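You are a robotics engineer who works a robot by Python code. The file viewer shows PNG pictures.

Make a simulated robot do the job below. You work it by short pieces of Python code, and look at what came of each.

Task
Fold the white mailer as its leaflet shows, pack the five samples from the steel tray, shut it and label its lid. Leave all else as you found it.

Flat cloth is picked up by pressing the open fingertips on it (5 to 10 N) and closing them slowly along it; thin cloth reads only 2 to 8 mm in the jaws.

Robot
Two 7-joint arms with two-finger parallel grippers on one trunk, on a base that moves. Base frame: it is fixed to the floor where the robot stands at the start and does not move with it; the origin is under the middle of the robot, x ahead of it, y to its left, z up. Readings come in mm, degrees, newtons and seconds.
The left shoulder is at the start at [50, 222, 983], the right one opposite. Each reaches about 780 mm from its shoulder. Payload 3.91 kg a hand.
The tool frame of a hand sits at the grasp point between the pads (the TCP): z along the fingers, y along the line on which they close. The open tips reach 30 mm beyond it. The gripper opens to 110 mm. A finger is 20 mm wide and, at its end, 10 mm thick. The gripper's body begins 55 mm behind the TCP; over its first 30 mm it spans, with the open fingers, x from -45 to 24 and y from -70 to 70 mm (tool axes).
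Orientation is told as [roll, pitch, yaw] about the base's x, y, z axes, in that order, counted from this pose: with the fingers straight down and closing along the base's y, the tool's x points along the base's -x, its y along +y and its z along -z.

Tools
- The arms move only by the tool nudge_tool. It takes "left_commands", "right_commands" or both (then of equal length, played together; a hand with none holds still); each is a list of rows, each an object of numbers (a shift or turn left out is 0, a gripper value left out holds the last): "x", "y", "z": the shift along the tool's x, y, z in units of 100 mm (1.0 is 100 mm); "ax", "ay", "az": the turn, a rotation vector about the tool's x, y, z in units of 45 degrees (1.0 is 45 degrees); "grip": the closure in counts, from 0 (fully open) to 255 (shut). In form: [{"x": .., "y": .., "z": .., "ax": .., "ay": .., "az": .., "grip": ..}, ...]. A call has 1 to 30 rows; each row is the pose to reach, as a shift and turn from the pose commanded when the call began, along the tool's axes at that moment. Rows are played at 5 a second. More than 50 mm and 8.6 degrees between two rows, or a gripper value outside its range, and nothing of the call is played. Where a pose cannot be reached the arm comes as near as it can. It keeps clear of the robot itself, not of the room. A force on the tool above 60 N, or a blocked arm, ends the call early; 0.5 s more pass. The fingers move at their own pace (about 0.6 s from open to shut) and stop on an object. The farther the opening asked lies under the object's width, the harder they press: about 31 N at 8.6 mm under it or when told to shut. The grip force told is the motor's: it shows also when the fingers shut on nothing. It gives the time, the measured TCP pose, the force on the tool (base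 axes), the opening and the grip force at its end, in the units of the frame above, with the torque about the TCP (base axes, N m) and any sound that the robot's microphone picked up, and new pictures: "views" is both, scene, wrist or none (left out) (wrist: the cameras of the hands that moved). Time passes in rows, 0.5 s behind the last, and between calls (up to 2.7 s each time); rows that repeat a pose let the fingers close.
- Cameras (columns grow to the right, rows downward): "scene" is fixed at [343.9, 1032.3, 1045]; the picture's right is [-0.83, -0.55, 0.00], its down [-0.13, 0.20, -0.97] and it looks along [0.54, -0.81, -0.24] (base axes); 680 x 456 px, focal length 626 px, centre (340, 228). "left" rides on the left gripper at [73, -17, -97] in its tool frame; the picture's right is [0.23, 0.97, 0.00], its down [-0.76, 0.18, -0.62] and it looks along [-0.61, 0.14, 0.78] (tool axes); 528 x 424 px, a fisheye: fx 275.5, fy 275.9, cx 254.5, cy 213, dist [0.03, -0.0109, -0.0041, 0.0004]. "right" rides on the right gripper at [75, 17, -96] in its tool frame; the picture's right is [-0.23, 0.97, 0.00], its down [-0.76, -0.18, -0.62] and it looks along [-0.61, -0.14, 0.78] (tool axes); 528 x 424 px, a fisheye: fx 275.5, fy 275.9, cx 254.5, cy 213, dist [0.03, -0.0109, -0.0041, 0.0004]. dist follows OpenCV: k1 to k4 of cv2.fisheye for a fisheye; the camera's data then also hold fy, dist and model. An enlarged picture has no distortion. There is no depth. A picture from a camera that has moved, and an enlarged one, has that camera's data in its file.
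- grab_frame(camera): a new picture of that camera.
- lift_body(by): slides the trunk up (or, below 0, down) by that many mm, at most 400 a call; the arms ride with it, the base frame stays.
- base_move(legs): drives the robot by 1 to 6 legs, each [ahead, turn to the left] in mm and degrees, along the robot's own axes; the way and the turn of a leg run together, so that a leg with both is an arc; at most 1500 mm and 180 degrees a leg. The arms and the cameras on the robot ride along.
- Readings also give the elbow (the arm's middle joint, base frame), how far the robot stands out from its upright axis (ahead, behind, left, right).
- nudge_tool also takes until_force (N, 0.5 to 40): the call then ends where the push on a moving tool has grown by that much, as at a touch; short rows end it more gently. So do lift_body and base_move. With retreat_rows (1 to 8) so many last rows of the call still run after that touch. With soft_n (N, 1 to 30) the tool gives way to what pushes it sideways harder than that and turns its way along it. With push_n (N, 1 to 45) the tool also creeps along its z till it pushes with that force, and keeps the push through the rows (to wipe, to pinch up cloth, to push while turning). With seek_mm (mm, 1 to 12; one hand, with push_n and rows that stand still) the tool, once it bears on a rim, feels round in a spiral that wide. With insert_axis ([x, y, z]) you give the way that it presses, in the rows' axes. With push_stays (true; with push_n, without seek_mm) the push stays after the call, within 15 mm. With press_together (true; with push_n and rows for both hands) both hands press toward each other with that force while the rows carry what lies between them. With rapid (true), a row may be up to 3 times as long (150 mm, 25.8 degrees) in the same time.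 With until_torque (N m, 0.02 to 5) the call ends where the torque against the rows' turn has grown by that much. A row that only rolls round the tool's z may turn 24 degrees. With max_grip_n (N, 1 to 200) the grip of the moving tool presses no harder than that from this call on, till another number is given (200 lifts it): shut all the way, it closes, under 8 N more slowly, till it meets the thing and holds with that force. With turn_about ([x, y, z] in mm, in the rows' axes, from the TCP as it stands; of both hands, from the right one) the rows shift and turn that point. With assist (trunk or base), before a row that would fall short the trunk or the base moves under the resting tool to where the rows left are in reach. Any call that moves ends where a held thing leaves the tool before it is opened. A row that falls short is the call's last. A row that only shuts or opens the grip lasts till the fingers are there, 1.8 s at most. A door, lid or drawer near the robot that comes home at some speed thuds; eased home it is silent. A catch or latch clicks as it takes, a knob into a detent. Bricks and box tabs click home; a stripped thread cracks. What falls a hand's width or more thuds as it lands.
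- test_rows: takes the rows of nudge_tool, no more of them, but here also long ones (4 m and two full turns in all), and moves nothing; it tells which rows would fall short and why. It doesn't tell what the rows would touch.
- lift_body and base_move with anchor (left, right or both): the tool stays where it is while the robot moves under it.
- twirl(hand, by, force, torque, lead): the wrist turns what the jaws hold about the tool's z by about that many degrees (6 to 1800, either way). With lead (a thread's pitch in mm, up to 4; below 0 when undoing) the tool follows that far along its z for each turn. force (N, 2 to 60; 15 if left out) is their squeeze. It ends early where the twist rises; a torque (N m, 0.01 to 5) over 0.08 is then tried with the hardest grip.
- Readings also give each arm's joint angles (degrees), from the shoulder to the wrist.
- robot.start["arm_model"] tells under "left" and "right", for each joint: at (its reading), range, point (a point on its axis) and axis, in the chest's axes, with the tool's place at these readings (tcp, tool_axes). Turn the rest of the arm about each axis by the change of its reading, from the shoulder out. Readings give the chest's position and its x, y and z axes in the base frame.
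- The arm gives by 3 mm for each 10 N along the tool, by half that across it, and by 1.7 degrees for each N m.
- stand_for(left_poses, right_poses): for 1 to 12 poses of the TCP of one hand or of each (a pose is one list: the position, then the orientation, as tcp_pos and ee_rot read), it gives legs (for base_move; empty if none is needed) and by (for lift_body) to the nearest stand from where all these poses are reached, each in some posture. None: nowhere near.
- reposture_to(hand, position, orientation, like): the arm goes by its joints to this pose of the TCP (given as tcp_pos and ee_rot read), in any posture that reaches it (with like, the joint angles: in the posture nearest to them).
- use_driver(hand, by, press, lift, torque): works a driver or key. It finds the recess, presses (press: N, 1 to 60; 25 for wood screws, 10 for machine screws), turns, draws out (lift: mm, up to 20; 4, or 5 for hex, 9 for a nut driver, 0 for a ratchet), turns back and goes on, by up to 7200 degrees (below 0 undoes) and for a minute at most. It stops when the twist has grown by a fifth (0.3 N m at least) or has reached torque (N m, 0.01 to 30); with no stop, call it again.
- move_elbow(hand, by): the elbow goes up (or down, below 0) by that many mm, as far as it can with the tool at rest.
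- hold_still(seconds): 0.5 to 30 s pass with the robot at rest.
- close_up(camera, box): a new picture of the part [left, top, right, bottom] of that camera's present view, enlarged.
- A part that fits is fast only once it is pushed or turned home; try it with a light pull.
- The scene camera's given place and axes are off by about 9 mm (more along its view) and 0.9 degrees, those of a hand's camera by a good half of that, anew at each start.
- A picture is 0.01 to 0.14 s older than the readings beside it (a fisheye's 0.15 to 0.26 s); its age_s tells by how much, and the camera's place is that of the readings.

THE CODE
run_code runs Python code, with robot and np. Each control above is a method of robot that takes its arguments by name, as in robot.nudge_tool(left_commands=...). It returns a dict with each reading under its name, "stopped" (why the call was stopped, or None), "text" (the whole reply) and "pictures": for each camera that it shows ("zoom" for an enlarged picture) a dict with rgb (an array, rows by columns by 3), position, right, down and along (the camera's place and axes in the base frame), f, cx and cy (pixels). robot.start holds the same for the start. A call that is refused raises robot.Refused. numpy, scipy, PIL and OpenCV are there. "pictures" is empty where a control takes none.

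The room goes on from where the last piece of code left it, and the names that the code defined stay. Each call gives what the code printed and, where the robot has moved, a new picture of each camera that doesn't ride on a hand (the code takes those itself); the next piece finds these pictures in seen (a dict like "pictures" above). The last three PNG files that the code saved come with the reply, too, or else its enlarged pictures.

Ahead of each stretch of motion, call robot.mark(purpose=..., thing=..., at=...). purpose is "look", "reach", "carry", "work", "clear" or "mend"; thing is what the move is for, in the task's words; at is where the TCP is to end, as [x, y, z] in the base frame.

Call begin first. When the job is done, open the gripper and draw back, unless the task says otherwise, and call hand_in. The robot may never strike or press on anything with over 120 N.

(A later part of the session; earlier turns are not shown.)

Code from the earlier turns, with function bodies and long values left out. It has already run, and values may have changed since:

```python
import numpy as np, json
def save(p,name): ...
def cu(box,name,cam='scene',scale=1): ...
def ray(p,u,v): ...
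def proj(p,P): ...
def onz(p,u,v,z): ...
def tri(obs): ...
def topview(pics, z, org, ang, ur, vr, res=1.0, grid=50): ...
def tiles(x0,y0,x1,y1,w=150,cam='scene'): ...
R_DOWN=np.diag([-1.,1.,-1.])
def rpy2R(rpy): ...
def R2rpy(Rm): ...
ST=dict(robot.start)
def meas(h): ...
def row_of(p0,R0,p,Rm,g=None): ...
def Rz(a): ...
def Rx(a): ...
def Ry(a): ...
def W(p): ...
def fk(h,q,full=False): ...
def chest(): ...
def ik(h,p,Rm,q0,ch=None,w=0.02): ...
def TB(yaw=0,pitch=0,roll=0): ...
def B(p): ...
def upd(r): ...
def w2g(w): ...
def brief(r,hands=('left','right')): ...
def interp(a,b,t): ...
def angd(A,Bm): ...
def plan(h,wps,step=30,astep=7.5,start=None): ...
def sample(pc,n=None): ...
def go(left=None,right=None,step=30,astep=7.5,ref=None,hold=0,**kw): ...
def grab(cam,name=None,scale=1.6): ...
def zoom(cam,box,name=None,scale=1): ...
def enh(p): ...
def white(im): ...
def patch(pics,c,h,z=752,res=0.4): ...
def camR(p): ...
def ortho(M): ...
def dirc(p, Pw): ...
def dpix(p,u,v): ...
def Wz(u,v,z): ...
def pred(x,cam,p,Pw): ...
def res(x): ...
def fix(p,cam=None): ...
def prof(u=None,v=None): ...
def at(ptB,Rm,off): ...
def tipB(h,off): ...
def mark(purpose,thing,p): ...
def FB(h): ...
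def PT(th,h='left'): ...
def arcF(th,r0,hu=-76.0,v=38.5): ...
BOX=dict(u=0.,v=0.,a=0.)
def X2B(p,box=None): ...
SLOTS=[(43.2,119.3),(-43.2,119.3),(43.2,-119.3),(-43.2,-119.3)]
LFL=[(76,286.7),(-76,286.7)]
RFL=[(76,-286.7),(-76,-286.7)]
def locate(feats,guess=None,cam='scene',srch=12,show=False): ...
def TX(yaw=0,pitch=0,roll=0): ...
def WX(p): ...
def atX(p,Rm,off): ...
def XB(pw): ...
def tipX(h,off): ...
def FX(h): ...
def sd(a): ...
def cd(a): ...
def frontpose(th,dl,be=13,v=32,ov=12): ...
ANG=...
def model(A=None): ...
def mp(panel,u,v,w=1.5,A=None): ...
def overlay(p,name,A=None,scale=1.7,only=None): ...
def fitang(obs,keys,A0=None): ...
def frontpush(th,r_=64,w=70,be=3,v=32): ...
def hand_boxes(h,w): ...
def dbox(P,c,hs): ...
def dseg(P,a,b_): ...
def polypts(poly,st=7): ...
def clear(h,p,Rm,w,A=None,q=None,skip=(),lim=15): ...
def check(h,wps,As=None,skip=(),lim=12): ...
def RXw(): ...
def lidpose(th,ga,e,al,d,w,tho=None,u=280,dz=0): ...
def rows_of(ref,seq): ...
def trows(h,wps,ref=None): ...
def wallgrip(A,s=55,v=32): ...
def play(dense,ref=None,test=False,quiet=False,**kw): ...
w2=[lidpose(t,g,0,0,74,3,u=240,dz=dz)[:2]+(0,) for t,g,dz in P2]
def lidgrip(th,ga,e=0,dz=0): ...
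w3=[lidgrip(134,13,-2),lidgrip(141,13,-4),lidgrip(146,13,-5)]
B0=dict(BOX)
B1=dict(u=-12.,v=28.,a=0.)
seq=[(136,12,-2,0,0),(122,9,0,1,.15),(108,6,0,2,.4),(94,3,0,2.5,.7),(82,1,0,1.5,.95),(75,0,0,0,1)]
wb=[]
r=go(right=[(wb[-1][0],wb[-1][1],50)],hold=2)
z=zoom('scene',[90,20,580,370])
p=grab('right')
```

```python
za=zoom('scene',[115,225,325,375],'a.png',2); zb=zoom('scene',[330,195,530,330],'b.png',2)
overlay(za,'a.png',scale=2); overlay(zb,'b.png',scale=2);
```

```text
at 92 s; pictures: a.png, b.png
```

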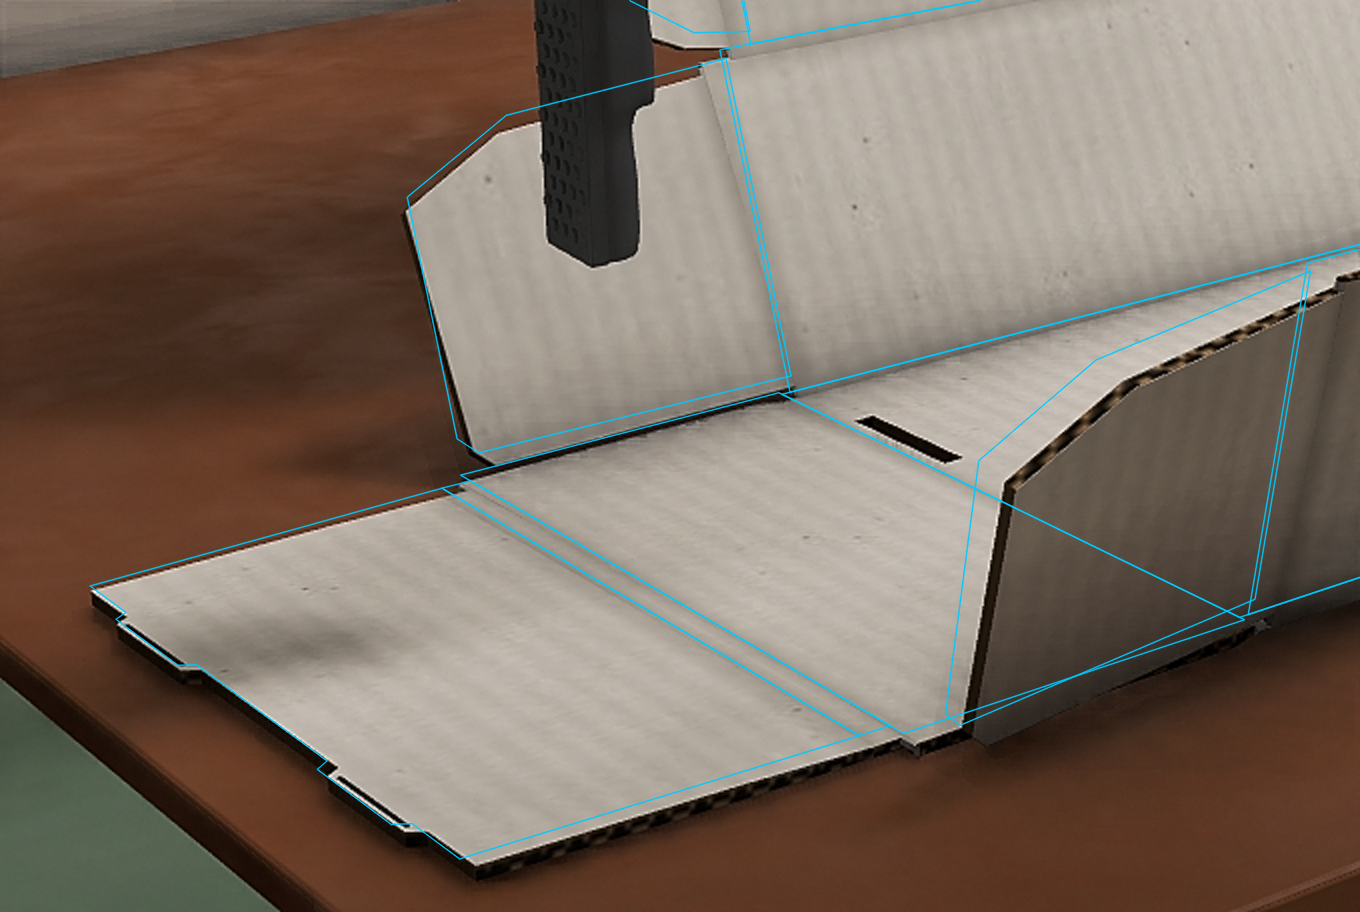

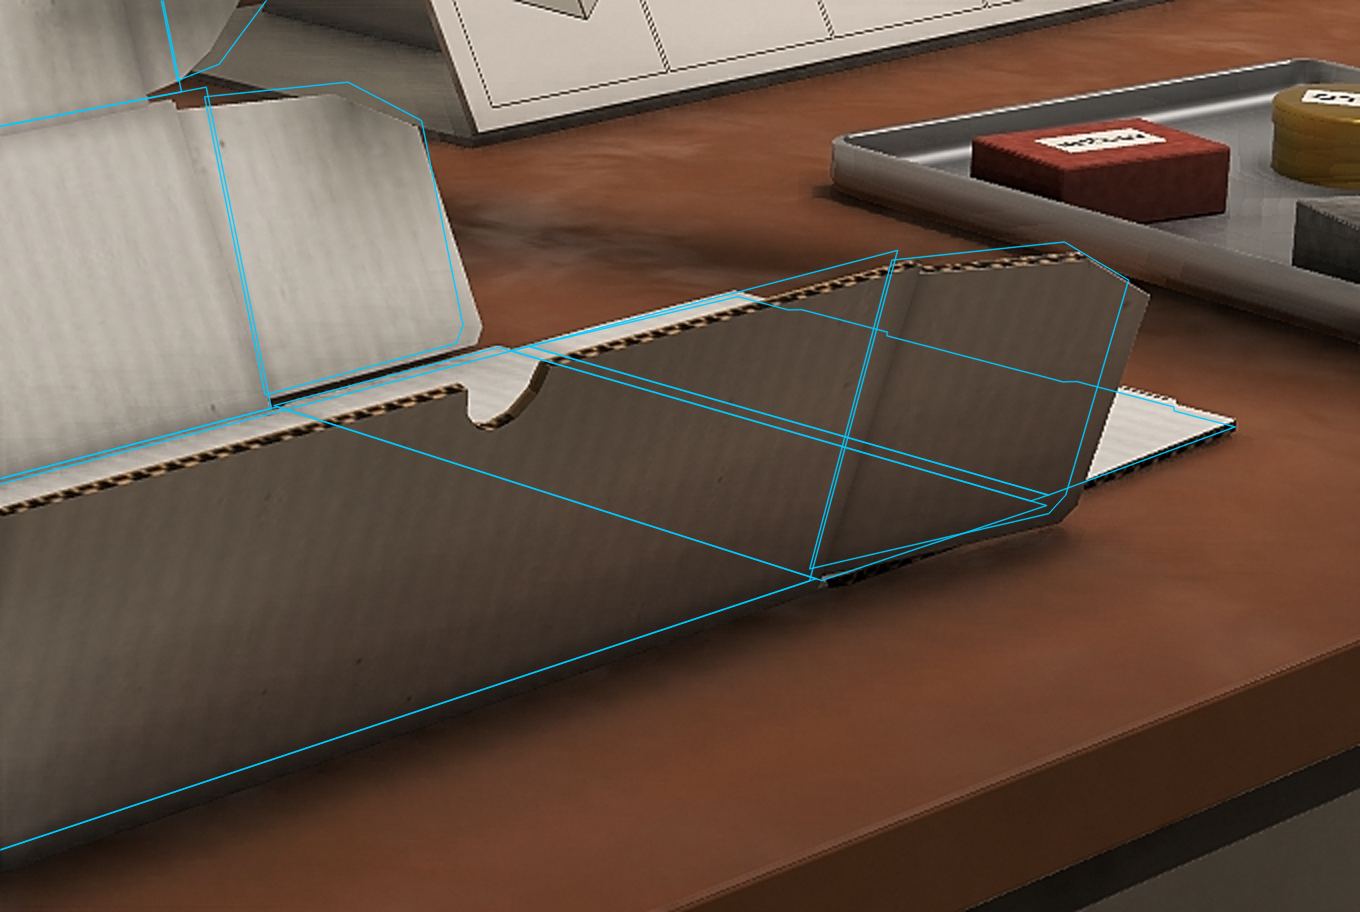

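```python
fitang([(za,(91,590),'IL',76,286.7,3),(za,(478,864),'IL',-76,286.7,3),(za,(857,422),'base',60,121.6,3),(za,(961,458),'base',26,117,3),(za,(701,66),'Bk',160.2,123.5),(za,(409,210),'eBL',142,200,3),(za,(1338,280),'F',-159.5,123.5),(za,(1009,488),'eFL',-142,200),
        (zb,(1236,422),'IR',-76,-286.7,3),(zb,(172,101),'Bk',160.2,-123.5),(zb,(424,127),'eBR',142,-200,3),(zb,(916,263),'F',-159.5,-123.5),(zb,(1148,294),'eFR',-142,-200)],['u','v','a','F','Bk','eBL','eBR','eFL','eFR'])
def stickR(s,el,yaw=0):
    """shut fingers pointing inward from side s (+1 left,-1 right) at elevation el; yaw>0: wrist farther from the robot"""
    return Rz(-s*yaw)@Rx(-s*(90-el))@R_DOWN
STICK=[((0,0,17.5),(10,10,12.5)),((0,0,-25),(11,15,30))]
def earpose(ear,psi,el,yaw,gap=0,t0=52,s0=23,A=None):
    s=1 if ear[2]=='L' else -1; f=1 if ear[1]=='B' else -1
    a=dict(A or {}); a[ear]=psi; polys,Ts=model(a); T=Ts[ear]; n=-T[:3,2]; P=polypts(polys[ear],3)
    Rl=stickR(s,el,yaw); c=(T@[f*(82+s0),s*(122.4+t0),1.5,1])[:3]
    lo,hi=0,70
    for _ in range(14):
        m=(lo+hi)/2; p=c+n*m-Rl[:,2]*30; L_=(P-p)@Rl
        d=min(dbox(L_,np.array(cc),np.array(hs)).min() for cc,hs in STICK)-1.5
        if d<0: lo=m
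        else: hi=m
    return (WX(c+n*(hi+gap)-Rl[:,2]*30),RXw()@Rl,0)
def earstroke(ear,top=150):
    f=1 if ear[1]=='B' else -1
    ps=[-5,10,28,48,70,92,112,132,top]
    yw=np.interp(ps,[0,60,150],[26,14,-10] if f>0 else [-22,-12,0]); el=np.interp(ps,[0,150],[42,48])
    return ps,[earpose(ear,p,e,y,gap=10 if i==0 else 0) for i,(p,e,y) in enumerate(zip(ps,el,yw))]
psB,sB=earstroke('eBR'); psF,sF=earstroke('eFR')
pR,RRm=meas('right')
out=[(pR-RRm[:,2]*85,RRm,50),(sB[0][0]+RXw()@np.array([12,-45,45]),sB[0][1],0)]
check('right',out+sB,[{},{}]+[{'eBR':p} for p in psB],lim=20)
check('right',[sB[4]]+sF,[{'eBR':75}]+[{'eBR':75,'eFR':p} for p in psF],lim=20)
print(trows('right',out+sB+sB[::-1][:5]+sF))
```

```text
{'u': -27.3, 'v': 24.4, 'a': 1.1, 'F': 73.7, 'Bk': 63.9, 'eBL': -0.3, 'eBR': 0.0, 'eFL': -6.6, 'eFR': -6.8} res [ 0.7  3.2 -2.5  3.2 -1.8 -3.1  2.  -2.  -3.6 -0.3 -0.8 -1.4 -1.5 -0.2  2.2 -3.  -0.5  0.   2.6 -0.5 -1.3 -3.   3.6 -1.9  0.9 -1.3]
0 [ 133. -222.  149.] [ 35.  33. -35.  64. -45.  79. -80.] err 0 {'f+:WR': 8}
1 [ 146. -237.   72.] [  49.   29.  -44.   65.  -90.   93. -172.] err 45 {}
2 [ 134. -192.   27.] [  47.   26.  -52.   65.  -90.   84. -172.] err 44 {'body:WR': 14, 'f+:eBR': 10, 'f-:eBR': 19, 'f+:table': 6, 'f-:table': -1, 'body:table': 17}
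3 [ 108. -197.   39.] [  43.   28.  -47.   71.  -90.   86. -172.] err 29 {'body:WR': 14, 'f+:eBR': 0, 'f-:eBR': 9, 'f+:SR': 17, 'f-:SR': 12, 'f+:table': 19, 'f-:table': 11}
4 [  90. -196.   48.] [  39.   30.  -43.   76.  -90.   86. -172.] err 13 {'f+:eBR': 0, 'f-:eBR': 8, 'f-:SR': 17, 'f-:table': 20}
5 [  71. -188.   56.] [  36.   32.  -42.   82.  -89.   84. -170.] err 0 {'f+:eBR': 0, 'f-:eBR': 8}
6 [  56. -171.   63.] [  32.   34.  -42.   91.  -93.   79. -160.] err 0 {'f+:eBR': 0, 'f-:eBR': 8}
7 [  47. -151.   67.] [  30.   33.  -42.   98.  -98.   75. -150.] err 0 {'f+:eBR': 0, 'f-:eBR': 7}
8 [  45. -133.   67.] [  29.   32.  -43.  101. -104.   71. -141.] err 0 {'f+:eBR': 0, 'f-:eBR': 6}
9 [  49. -116.   64.] [  28.   30.  -44.  102. -111.   69. -134.] err 0 {'f+:eBR': 0, 'f-:eBR': 4}
10 [  57. -102.   60.] [  28.   27.  -45.  102. -116.   68. -127.] err 0 {'f+:eBR': 1, 'f-:eBR': 3}
0 [  56. -171.   63.] [  39.   38.  -52.   91.  -86.   72. -160.] err 0 {'f+:eBR': 5, 'f-:eBR': 13}
1 [-127. -193.   35.] [ -30.   45.  -17.  134. -125.   47. -132.] err 0 {'f+:eFR': 10, 'f-:eFR': 16, 'f+:table': 15, 'f-:table': 8}
2 [-101. -197.   42.] [ -23.   45.  -18.  132. -120.   51. -132.] err 0 {'f+:eFR': 0, 'f-:eFR': 6, 'f+:SR': 19, 'f-:SR': 12, 'f-:table': 15}
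3 [ -84. -196.   47.] [ -16.   45.  -19.  130. -117.   56. -133.] err 0 {'f+:eFR': 0, 'f-:eFR': 7, 'f-:SR': 17, 'f-:table': 20}
4 [ -65. -188.   53.] [  -9.   43.  -22.  127. -115.   61. -134.] err 0 {'f+:eFR': 1, 'f-:eFR': 7}
5 [ -49. -171.   58.] [  -1.   40.  -26.  124. -115.   66. -134.] err 0 {'f+:eFR': 1, 'f-:eFR': 7}
6 [ -41. -151.   60.] [   4.   36.  -30.  122. -117.   70. -133.] err 0 {'f+:eFR': 0, 'f-:eFR': 7}
7 [ -40. -134.   60.] [   7.   33.  -33.  121. -118.   72. -133.] err 0 {'f+:eFR': 1, 'f-:eFR': 6}
8 [ -44. -117.   59.] [   9.   31.  -36.  120. -120.   74. -133.] err 0 {'f+:eFR': 0, 'f-:eFR': 4}
9 [ -54. -103.   56.] [  10.   29.  -38.  120. -121.   75. -132.] err 0 {'f+:eFR': 1, 'f-:eFR': 3}
right hand would fall short: row 2, 3, 4, 5 (row 2: joint 7 at its end (1 is at the shoulder); short by 22.0 mm and 32.0 degrees; another posture of the arm reaches the last pose; with assist the robot looks for a place from which the rows are in reach)
at 92 s; pictures: scene
```

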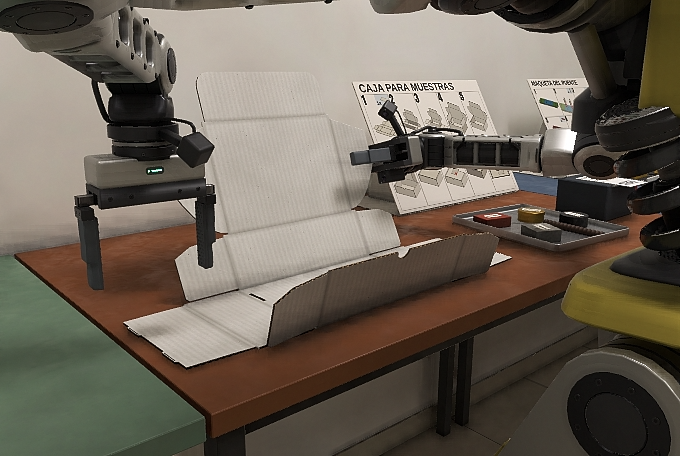

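```python
ANG.update(Lid=4)
def stickR(s,el,yaw=0,spin=0): return Rz(-s*yaw)@Rx(-s*(90-el))@Rz(s*spin)@R_DOWN
def earpose(ear,psi,el,yaw,spin=0,gap=0,t0=52,s0=23,A=None):
    s=1 if ear[2]=='L' else -1; f=1 if ear[1]=='B' else -1
    a=dict(A or {}); a[ear]=psi; polys,Ts=model(a); T=Ts[ear]; n=-T[:3,2]; P=polypts(polys[ear],3)
    Rl=stickR(s,el,yaw,spin); c=(T@[f*(82+s0),s*(122.4+t0),1.5,1])[:3]
    lo,hi=0,70
    for _ in range(14):
        m=(lo+hi)/2; p=c+n*m-Rl[:,2]*30; L_=(P-p)@Rl
        d=min(dbox(L_,np.array(cc),np.array(hs)).min() for cc,hs in STICK)-1.5
        if d<0: lo=m
        else: hi=m
    return (WX(c+n*(hi+gap)-Rl[:,2]*30),RXw()@Rl,0)
def earstroke(ear,top=150):
    f=1 if ear[1]=='B' else -1
    ps=[ANG[ear],12,30,50,71,92,112,132,top]
    yw=np.interp(ps,[0,60,150],[20,10,-10] if f>0 else [-20,-12,0]); el=np.interp(ps,[0,150],[42,48])
    sp=np.interp(ps,[0,90],[32,0]) if f>0 else np.zeros(9); s0=np.interp(ps,[0,30,90],[33,26,23] if f>0 else [26,24,23])
    return ps,[earpose(ear,p,e,y,q,gap=9 if i==0 else 0,s0=s_) for i,(p,e,y,q,s_) in enumerate(zip(ps,el,yw,sp,s0))]
psB,sB=earstroke('eBR'); psF,sF=earstroke('eFR')
out=[(pR-RRm[:,2]*80,RRm,50),(WX([135,-245,95]),RXw()@stickR(-1,28,8,55),10),(sB[0][0]+RXw()@np.array([6,-18,18]),sB[0][1],0)]
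check('right',out+sB,[{},{},{}]+[{'eBR':p} for p in psB],lim=14)
print(trows('right',out+sB+sB[::-1][:5]+sF))
hold=WX([0,215,33]); check('left',[(hold,TX(0),110)])
```

```text
0 [ 133. -217.  149.] [ 35.  33. -35.  65. -45.  78. -80.] err 0 {'f+:WR': 10}
1 [ 135. -245.   95.] [  45.   34.  -43.   60.  -67.   85. -127.] err 0 {}
2 [ 132. -213.   59.] [  51.   27.  -52.   56.  -80.   88. -154.] err 0 {'f+:eBR': 9, 'f-:eBR': 9}
3 [ 126. -195.   41.] [  49.   25.  -52.   56.  -81.   85. -154.] err 0 {'body:WR': 9, 'f+:eBR': 9, 'f-:eBR': 9, 'f-:table': 10}
4 [ 104. -197.   48.] [  45.   31.  -51.   68.  -81.   82. -151.] err 0 {'body:WR': 13, 'f+:eBR': 0, 'f-:eBR': 3}
5 [  87. -196.   51.] [  42.   34.  -51.   77.  -82.   78. -151.] err 0 {'body:WR': 13, 'f+:eBR': 0, 'f-:eBR': 5}
6 [  70. -187.   58.] [  39.   38.  -50.   86.  -84.   74. -151.] err 0 {'f+:eBR': 0, 'f-:eBR': 6}
7 [  55. -171.   64.] [  36.   39.  -50.   94.  -88.   70. -149.] err 0 {'f+:eBR': 1, 'f-:eBR': 8}
8 [  46. -151.   67.] [  35.   39.  -51.   99.  -94.   66. -146.] err 0 {'f+:eBR': 0, 'f-:eBR': 7}
9 [  45. -133.   67.] [  34.   37.  -52.  102. -100.   63. -138.] err 0 {'f+:eBR': 0, 'f-:eBR': 6}
10 [  49. -116.   64.] [  34.   35.  -54.  103. -106.   61. -130.] err 0 {'f+:eBR': 0, 'f-:eBR': 4}
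11 [  57. -102.   60.] [  34.   32.  -54.  102. -112.   60. -124.] err 0 {'f+:eBR': 1, 'f-:eBR': 3}
every row is in reach
0 [  0. 215.  33.] [ 58.  67. -87. 114.  67. -72.  52.] err 0 {'f-:SL': 0, 'f+:IL': 0, 'f+:table': 3, 'f-:table': 3}
at 92 s; pictures: scene
```

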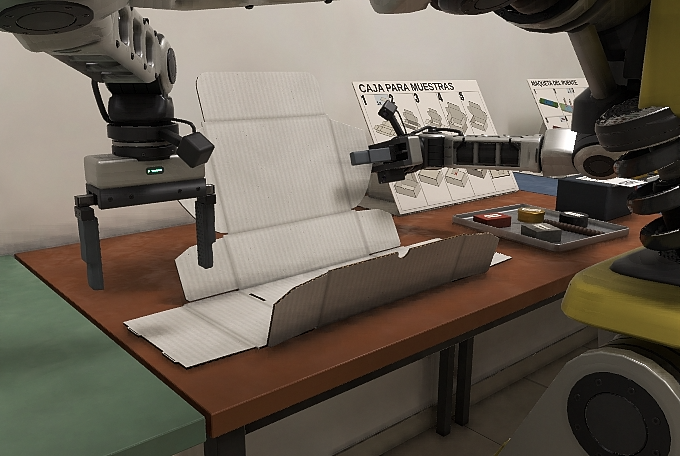

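```python
hold=WX([-10,90,35])
mark('reach','back right ear (left hand holds the base)',sB[0][0])
r=go(left=[(WX([-10,130,80]),TX(0),110),(WX([-10,90,48]),TX(0),110,20),(hold,TX(0),110,6)],right=out+[sB[0]+(12,)])
r=upd(robot.nudge_tool(left_commands=[{}]*4,push_n=25,push_stays=True))
mark('work','fold the back right ear in',sB[-1][0])
r=go(right=sB[1:],step=11,quiet=True,hold=3); brief(r)
z=zoom('scene',[300,130,540,320]); z['scale']=2; overlay(z,'b.png',dict(eBR=150),scale=2); p=grab('right'); overlay(p,'a.png',dict(eBR=150),scale=1.6); p=grab('left'); overlay(p,'c.png',dict(eBR=150),scale=1.6);
```

```text
t=95.6 stopped=None
 left B=[-40.3 113.7  33.9] rpy=[0.2 0.  0.9] F=[-0.  -0.3 -1.1] M=[0.03 0.02 0.01] w=110.1 gf=0.0 q=[ 60.  48. -90. 117.  62. -80.  73.]
 right B=[ 101.8 -169.3   40.9] rpy=[43.3 23.  -1.6] F=[0.3 0.4 0.4] M=[-0.02 -0.03  0.01] w=0.1 gf=24.2 q=[  48.   25.  -50.   56.  -82.   86. -154.]
 # left joints allow a turn about the tool's z of: [250.0, -130.0]
 # right joints allow a turn about the tool's z of: [330.0, -10.0]
 # stops so far: 1
t=101.0 stopped=None
 left B=[-39.8 113.7  32.5] rpy=[ 0.  -0.2  0.7] F=[-3.6  4.2 24.2] M=[-0.09  0.12 -0.01] w=109.3 gf=0.1 q=[ 60.  48. -89. 116.  62. -80.  72.]
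 right B=[ 31.9 -77.1  60.4] rpy=[42.  -0.2 -8.9] F=[ 0.5 -1.1  1. ] M=[0.01 0.02 0.01] w=0.1 gf=24.5 q=[  34.   32.  -54.  102. -112.   61. -124.]
 # right joints allow a turn about the tool's z of: [270.0, -50.0]
 # stops so far: 1
at 101 s; pictures: scene, b.png, a.png, c.png
```

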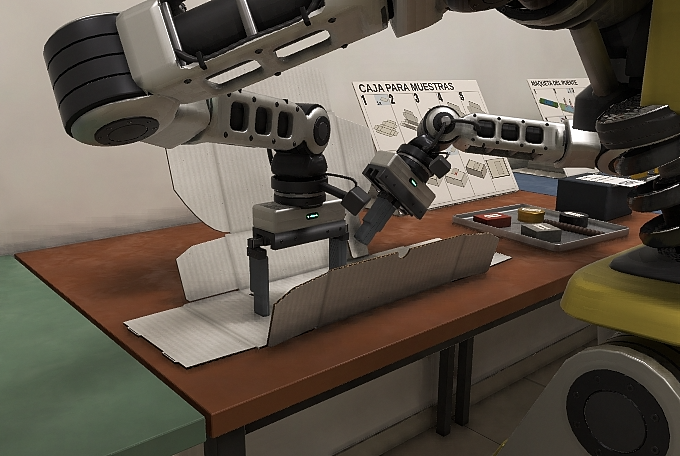

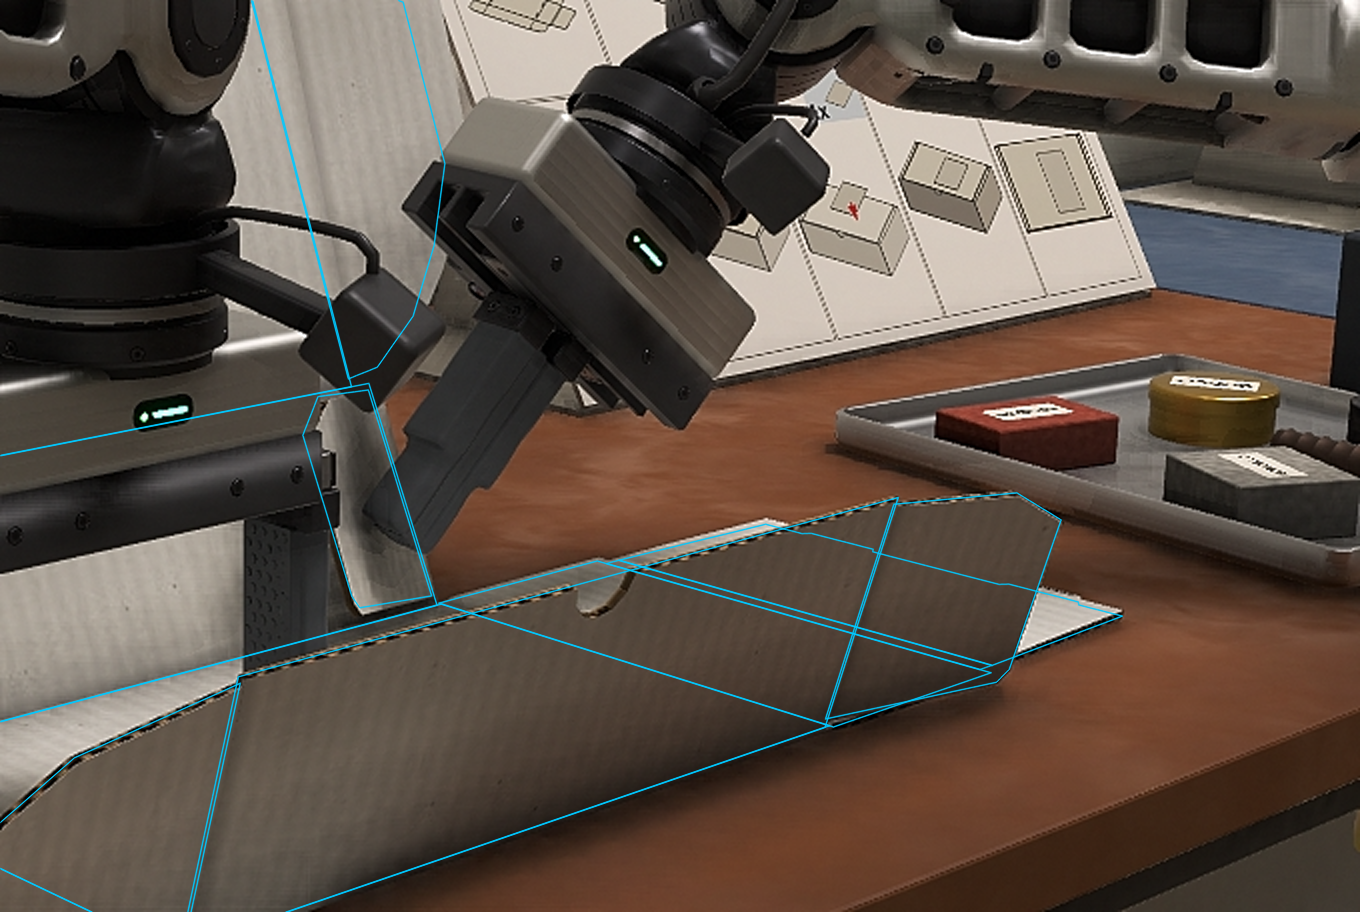

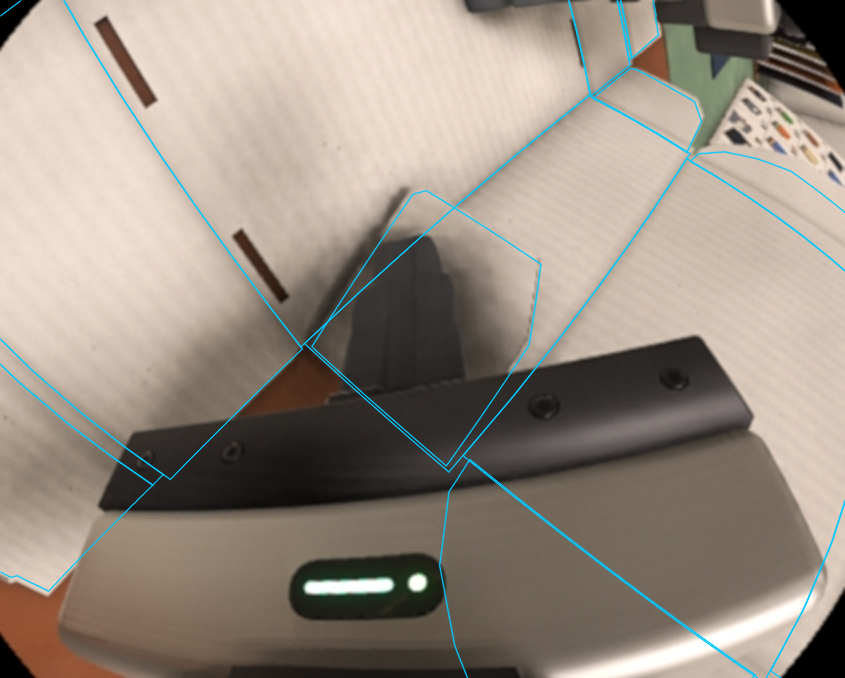

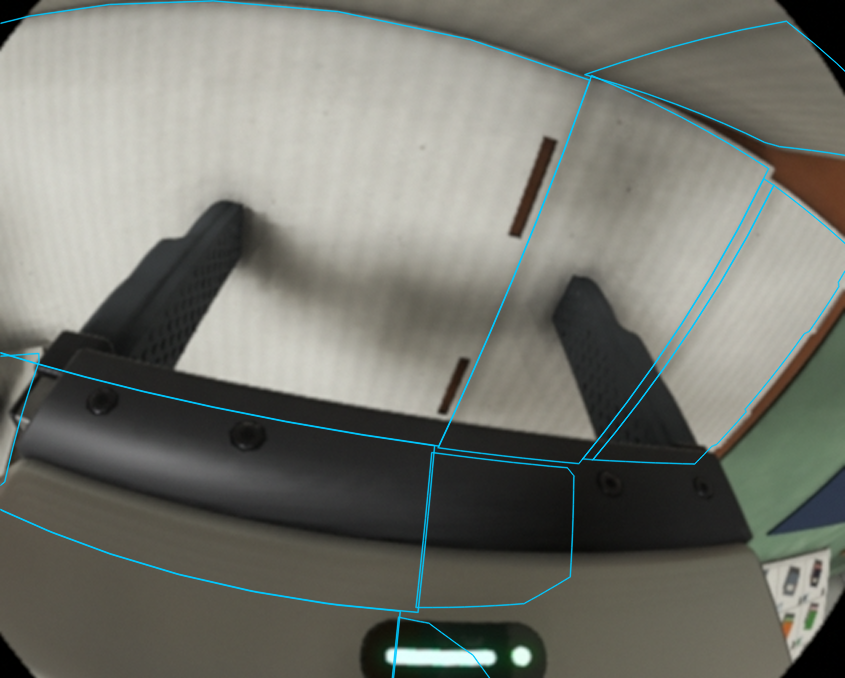

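```python
def stick(tip,s,el,yaw=0,spin=0,w=0):
    Rm=RXw()@stickR(s,el,yaw,spin); return (atX(tip,Rm,[0,0,30]),Rm,w)
mark('reach','front right ear',sF[0][0])
route=[sB[7]+(14,),sB[6]+(16,),sB[5]+(16,),sB[4]+(18,),stick([15,-195,42],-1,44,0),stick([-65,-224,30],-1,42,-12),stick([-112,-218,24],-1,42,-20),sF[0]+(14,)]
check('right',route[4:],{'eBR':75})
r=go(right=route,step=25)
z=zoom('scene',[300,130,540,320]); z['scale']=2; overlay(z,'b.png',dict(eBR=75),scale=2); p=grab('right'); overlay(p,'a.png',dict(eBR=75),scale=1.6);
```

```text
0 [  15. -217.   63.] [  23.   50.  -42.  105.  -88.   63. -153.] err 0 {}
1 [ -70. -246.   50.] [   2.   69.  -41.  122.  -88.   37. -148.] err 0 {}
2 [-120. -239.   44.] [ -14.   75.  -38.  132. -110.   22. -128.] err 0 {}
3 [-128. -192.   37.] [ -16.   61.  -37.  134. -128.   33. -117.] err 0 {'f+:eFR': 9, 'f-:table': 10}
t=105.4 stopped=None
 right B=[-151.2 -168.9   37.3] rpy=[ 48.4   0.4 -19. ] F=[-0.4 -1.1  0.2] M=[0. 0. 0.] w=0.1 gf=24.2 q=[ -12.   63.  -42.  134. -130.   31. -114.]
 # right joints allow a turn about the tool's z of: [280.0, -100.0]
 # stops so far: 1
at 105 s; pictures: scene, b.png, a.png
```

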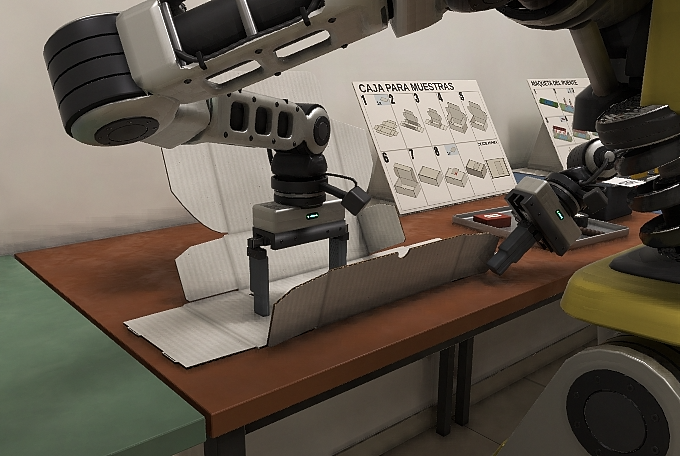

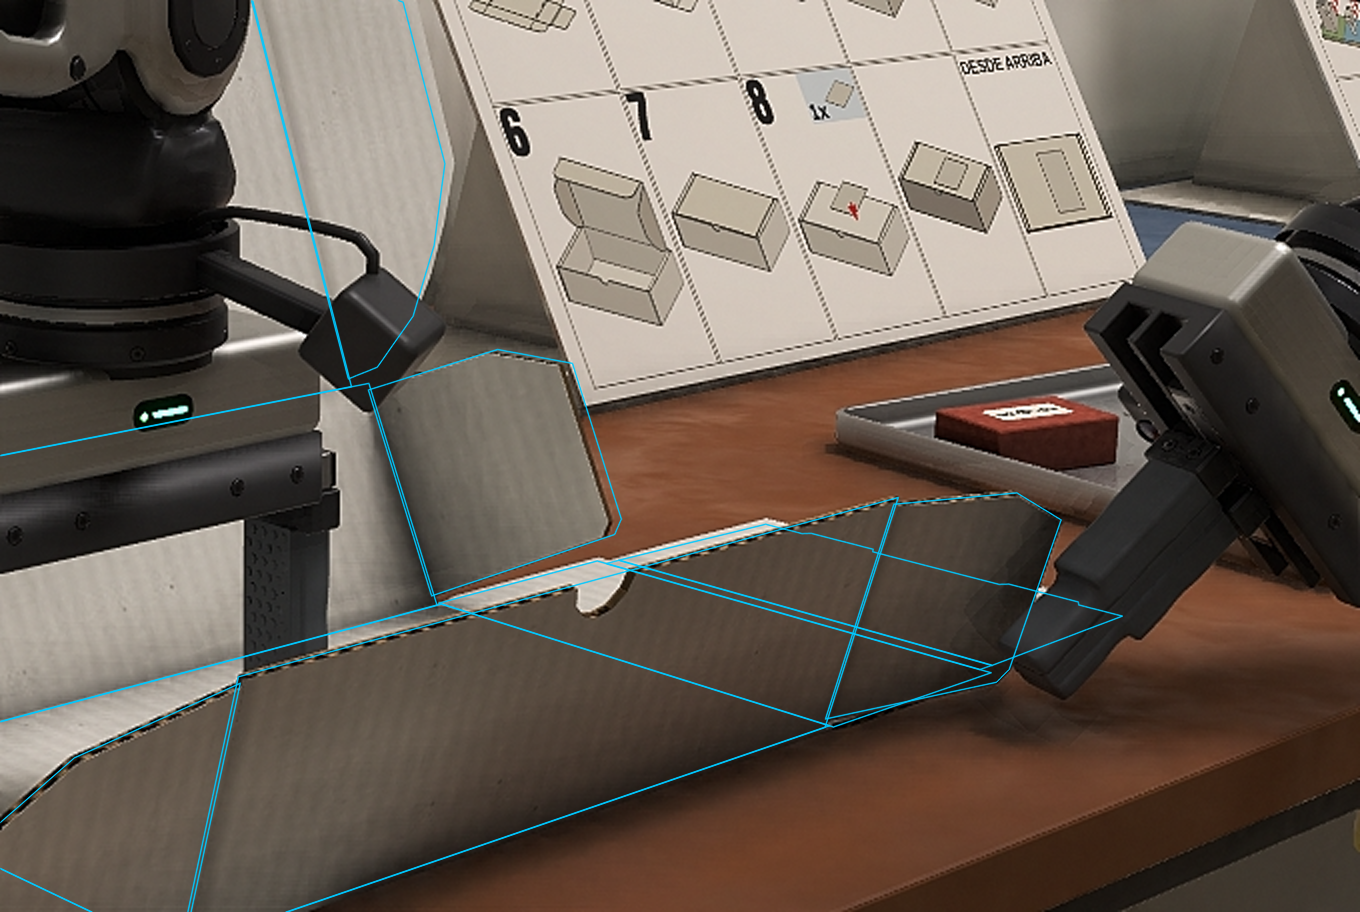

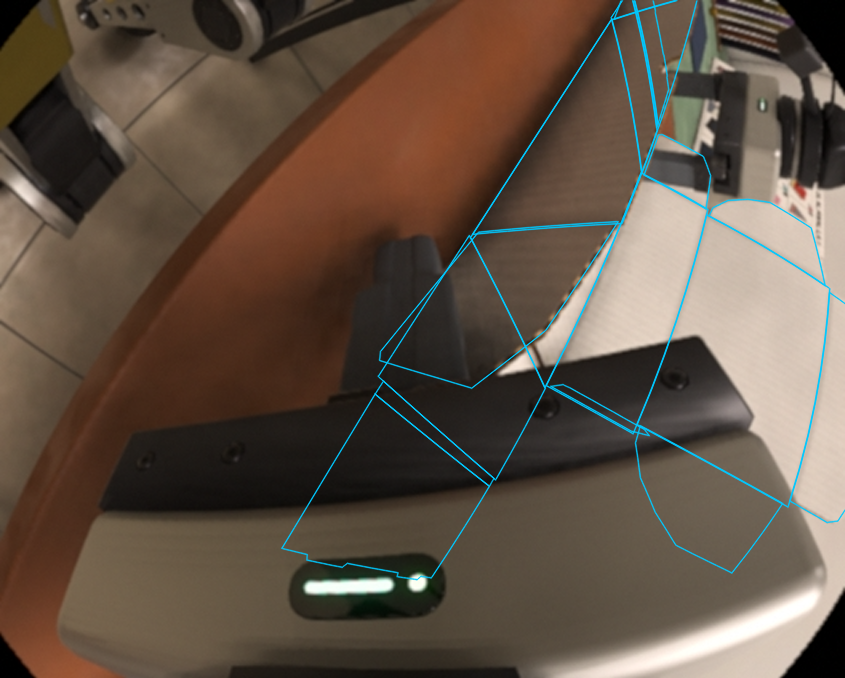

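```python
ANG['eBR']=80
mark('work','fold the front right ear in',sF[-1][0])
r=go(right=sF[1:],step=12,hold=3)
holdR=WX([0,-220,35])
mark('reach','right side flap',holdR)
route=[sF[7]+(14,),sF[6]+(16,),sF[5]+(16,),sF[4]+(18,),stick([-28,-190,40],-1,62,0,w=20),(WX([0,-220,55]),TX(0),90),(holdR,TX(0),90,7)]
check('right',route[4:],{'eFR':78},lim=20)
r=go(right=route,step=25,quiet=True)
mark('work','hold the mailer down',holdR)
r=upd(robot.nudge_tool(right_commands=[{}]*4,push_n=28,push_stays=True)); brief(r)
z=zoom('scene',[300,130,540,320]); z['scale']=2; overlay(z,'b.png',dict(eFR=78),scale=2);
psB,sBL=earstroke('eBL'); psF,sFL=earstroke('eFL'); ANG['eFR']=78
inn=[(WX([-5,110,65]),TX(0),100,20),stick([20,205,45],1,65,5,10,w=30),stick([85,226,40],1,46,15,25),stick([130,212,32],1,42,20,32),sBL[0]+(14,)]
check('left',inn+sBL[1:],[{}]*5+[{'eBL':p} for p in psB[1:]],lim=12)
routeL=[sBL[7]+(14,),sBL[6]+(16,),sBL[5]+(16,),sBL[4]+(18,),stick([15,195,42],1,44,0),stick([-65,224,30],1,42,-12),stick([-112,218,24],1,42,-20),sFL[0]+(14,)]
print(trows('left',inn+sBL[1:]+routeL+sFL[1:]))
```

```text
t=108.9 stopped=None
 right B=[-80.7 -81.3  57.4] rpy=[41.9  0.   0.9] F=[-0.  -0.6  0.5] M=[ 0.    0.02 -0.02] w=0.1 gf=24.4 q=[  22.   39.  -54.  120. -116.   62. -125.]
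 # right joints allow a turn about the tool's z of: [250.0, -50.0]
 # stops so far: 1
0 [ -28. -204.   66.] [  28.   51.  -51.  120. -110.   72. -128.] err 0 {}
1 [   0. -220.   55.] [  42.   38.  -63.  114. -126.   98. -118.] err 0 {}
2 [   0. -220.   35.] [  40.   38.  -64.  112. -128.   95. -119.] err 0 {'f+:eFR': 20, 'f+:SR': 2, 'f-:IR': 2, 'f+:table': 5, 'f-:table': 5}
t=113.3 stopped=None
 left B=[-39.7 113.5  32.5] rpy=[ 0.  -0.3  0.9] F=[-3.1  4.1 25.8] M=[-0.04  0.14 -0.02] w=109.3 gf=0.0 q=[ 60.  47. -89. 116.  62. -80.  72.]
 right B=[ -22.2 -194.2   32.5] rpy=[ 0.1 -0.5  1.4] F=[-4.4 -5.1 29.1] M=[ 0.    0.22 -0.02] w=89.5 gf=0.1 q=[  41.   38.  -65.  111. -128.   95. -118.]
 # right joints allow a turn about the tool's z of: [320.0, -60.0]
 # stops so far: 1
0 [ -5. 110.  65.] [ 63.  52. -87. 119.  67. -82.  69.] err 0 {}
1 [ 21. 218.  72.] [ 56.  74. -78. 104. 100. -63.  28.] err 0 {}
2 [ 90. 246.  62.] [ 55.  56. -71.  63. 122. -83.   7.] err 0 {}
3 [138. 233.  52.] [ 62.  37. -73.  31. 121. -96.  -0.] err 0 {}
4 [126. 195.  40.] [ 58.  41. -72.  45. 121. -88.   7.] err 0 {'body:WL': 9, 'f+:eBL': 9, 'f-:eBL': 9, 'f+:table': 10}
5 [104. 197.  48.] [ 55.  48. -71.  58. 122. -83.   8.] err 0 {'f+:eBL': 3, 'f-:eBL': 0}
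6 [ 87. 196.  51.] [ 52.  54. -70.  68. 122. -78.   7.] err 0 {'f+:eBL': 5, 'f-:eBL': 0}
7 [ 70. 187.  58.] [ 50.  59. -69.  78. 122. -72.   6.] err 0 {'f+:eBL': 6, 'f-:eBL': 0}
8 [ 55. 171.  64.] [ 47.  63. -69.  88. 120. -65.   6.] err 0 {'f+:eBL': 8, 'f-:eBL': 1}
9 [ 46. 151.  67.] [ 46.  65. -69.  95. 117. -58.   8.] err 0 {'f+:eBL': 7, 'f-:eBL': 0}
10 [ 45. 133.  67.] [ 46.  65. -70. 100. 112. -52.  17.] err 0 {'f+:eBL': 6, 'f-:eBL': 0}
11 [ 49. 116.  64.] [ 47.  64. -72. 102. 107. -48.  26.] err 0 {'f+:eBL': 4, 'f-:eBL': 0}
12 [ 57. 102.  60.] [ 48.  62. -73. 103. 101. -44.  34.] err 0 {'f+:eBL': 3, 'f-:eBL': 1}
every row is in reach
at 113 s; pictures: scene, b.png
```

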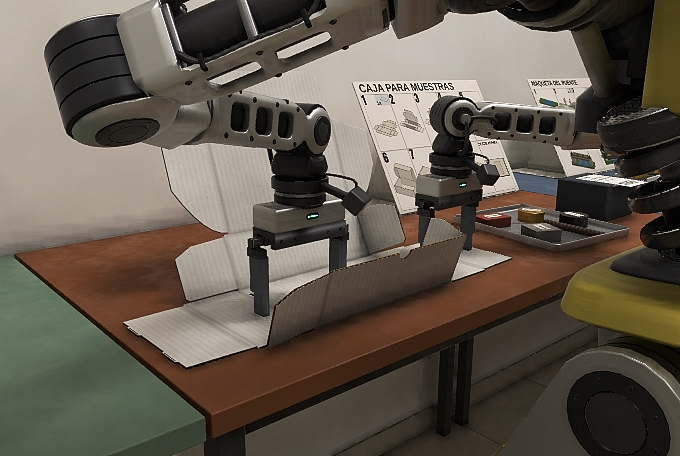

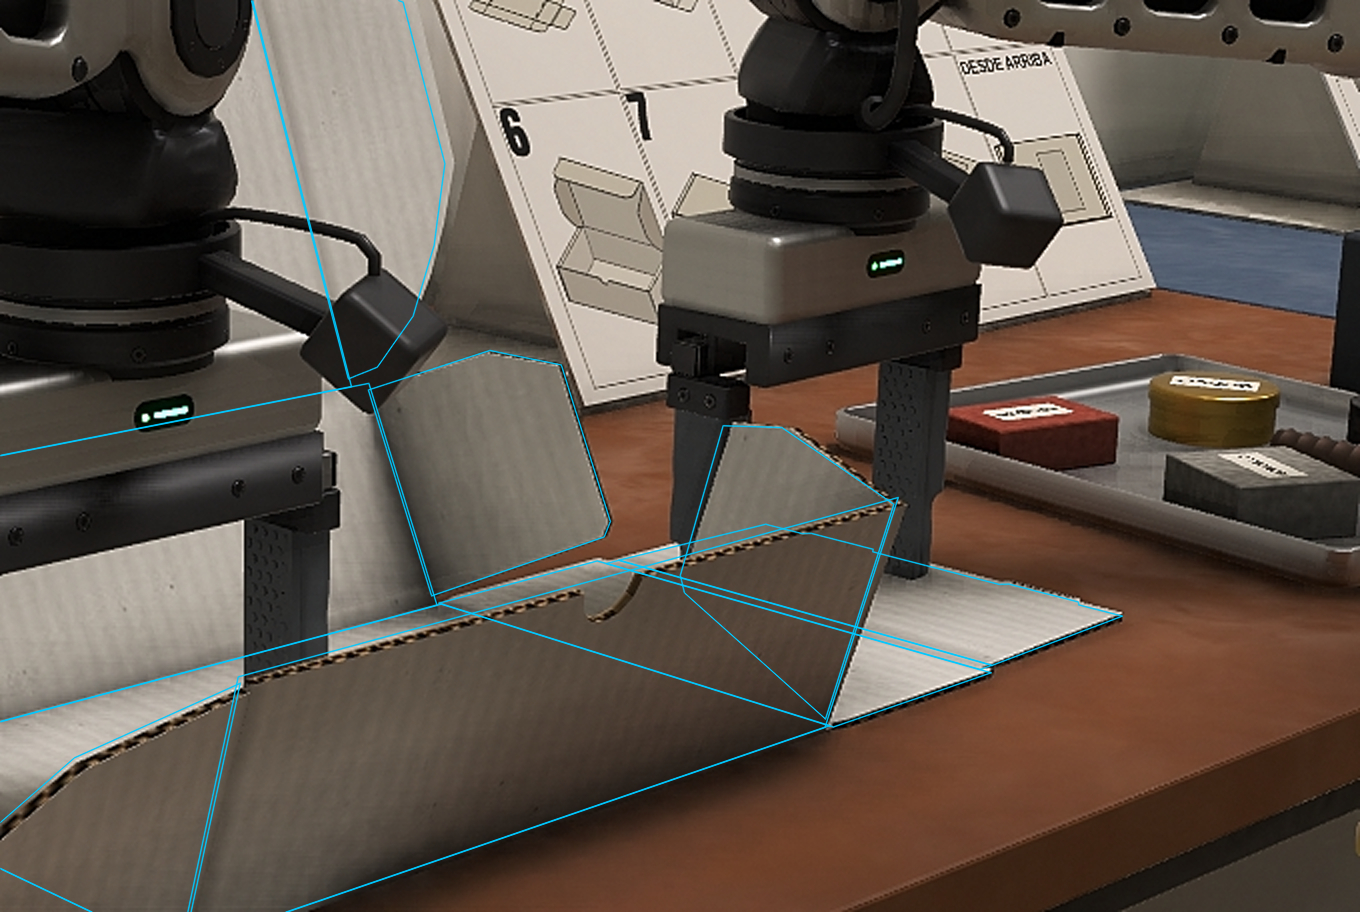

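```python
def cref(h,kz=0.42,kx=0.2):
    p,Rm=meas(h); F=np.array(ST[h+'_contact_force']); Ft=Rm.T@F
    return (p-Rm@(Ft*[kx,kx,kz]),Rm)
ANG['F']=72.3
psB,sBL=earstroke('eBL'); psF,sFL=earstroke('eFL')
mark('reach','back left ear',sBL[0][0])
r=go(left=inn[:3],ref={'left':cref('left')},quiet=True); print(XB(meas('left')[0]),XB(inn[2][0]))
r=go(left=[inn[3],sBL[0]+(14,)],quiet=True)
mark('work','fold the back left ear in',sBL[-1][0])
r=go(left=sBL[1:],step=12,hold=3)
routeL=[sBL[7]+(14,),sBL[6]+(16,),sBL[5]+(16,),sBL[4]+(18,),stick([15,195,42],1,44,0),stick([-65,224,30],1,42,-12),stick([-112,218,24],1,42,-20),sFL[0]+(14,)]
mark('reach','front left ear',sFL[0][0])
r=go(left=routeL,step=25)
ANG['eBL']=80
z=zoom('scene',[90,130,450,375]); z['scale']=2; overlay(z,'b.png',scale=2);
```

```text
[ 89.1 246.7  60.5] [ 90.4 246.1  61.6]
t=121.1 stopped=None
 left B=[ 29.4 127.8  59.8] rpy=[-42.2   0.1  11.1] F=[0.1 0.  0.6] M=[-0.02 -0.01  0.03] w=0.0 gf=21.0 q=[ 51.  62. -78. 102. 104. -42.  32.]
 # left joints allow a turn about the tool's z of: [200.0, -140.0]
 # stops so far: 1
t=124.9 stopped=None
 left B=[-160.   214.4   36.4] rpy=[-47.9  -0.2  20.9] F=[ 0.5  0.2 -0.3] M=[-0.03 -0.05 -0.01] w=0.0 gf=21.7 q=[ 26.  94. -88. 123. 163. -16. -39.]
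 # left joints allow a turn about the tool's z of: [140.0, -210.0]
 # stops so far: 1
at 125 s; pictures: scene, b.png
```

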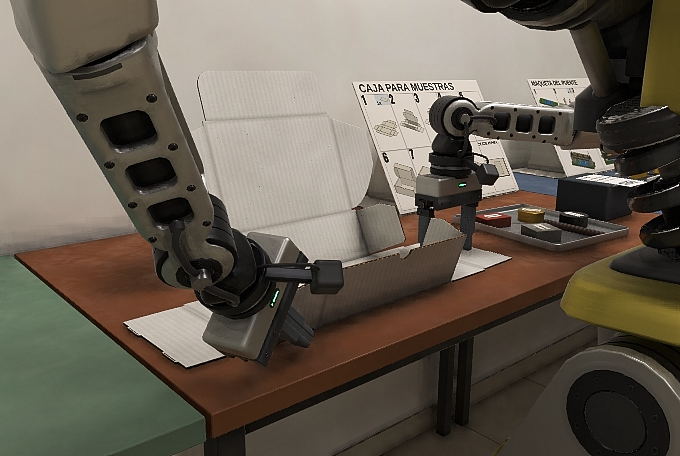

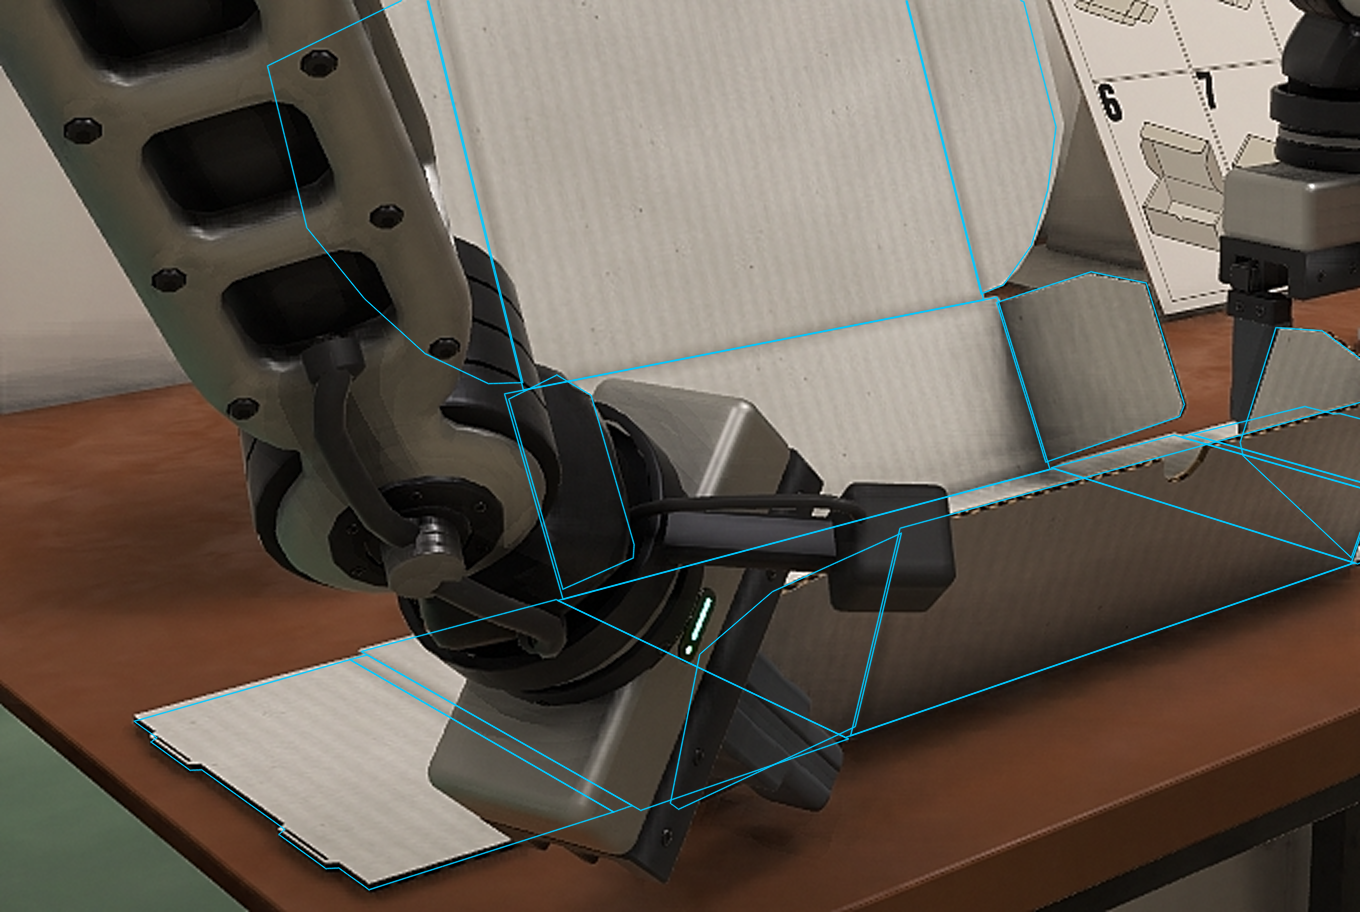

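```python
mark('work','fold the front left ear in',sFL[-1][0])
r=go(left=sFL[1:],step=12,hold=3)
ANG['eFL']=78
def wingL(th,ga,e=0,al=0,w=3,back=0,u=240,flip=True,A=None):
    a=dict(Bk=th,Lid=ga); a.update(A or {})
    T=model(a)[1]['Lid']; Rl=T[:3,:3]@Rz(al)@Rx(-(90-e))@(Rz(180) if flip else np.eye(3))@R_DOWN
    c=(T@[u,115,1.5,1])[:3]; Rm=RXw()@Rl
    return (atX(c,Rm,[0,0,21+back]),Rm,w)
ret=[sFL[7]+(14,),sFL[6]+(16,),sFL[5]+(16,),sFL[4]+(18,)]
for flip in (True,False):
    way=ret+[stick([10,215,95],1,25,0,40 if flip else -40,w=30),wingL(64,4,w=60,back=88,flip=flip),wingL(64,4,w=60,flip=flip),wingL(88,2,flip=flip)]
    print(flip,trows('left',way)); check('left',way[4:],[{},{},{},dict(Bk=88,Lid=2)],lim=12)
```

```text
t=128.4 stopped=None
 left B=[-83.8 127.3  56.1] rpy=[-42.    0.2   1.1] F=[0.2 1.3 0.9] M=[0.01 0.   0.01] w=0.0 gf=21.7 q=[ 37.  73. -73. 120.  98. -41.  28.]
 # left joints allow a turn about the tool's z of: [200.0, -140.0]
 # stops so far: 1
True every row is in reach
0 [ 10. 242. 108.] [ 33.  77. -62.  86. 151. -71.  18.] err 0 {}
1 [146. 224. 146.] [  55.   42.  -67.   30.  163. -103.   88.] err 0 {}
2 [146. 136. 146.] [ 50.  45. -67.  53. 164. -83.  91.] err 0 {'body:WL': 6}
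3 [ 85. 136. 159.] [ 40.  57. -60.  76. 164. -74.  70.] err 0 {'f+:Lid': 0, 'f-:Lid': 0, 'f+:WL': 0, 'f-:WL': 0, 'body:WL': 6}
False every row is in reach
0 [ 10. 242. 108.] [ 25.  75. -50.  86. 148. -72. -60.] err 0 {}
1 [146. 224. 146.] [  50.   40.  -48.   30.  148. -104.  -88.] err 0 {}
2 [146. 136. 146.] [ 43.  41. -47.  53. 149. -86. -82.] err 0 {'body:WL': 6}
3 [ 85. 136. 159.] [  28.   51.  -39.   76.  150.  -77. -101.] err 0 {'f+:Lid': 0, 'f-:Lid': 0, 'f+:WL': 0, 'f-:WL': 0, 'body:WL': 6}
at 128 s; pictures: scene
```

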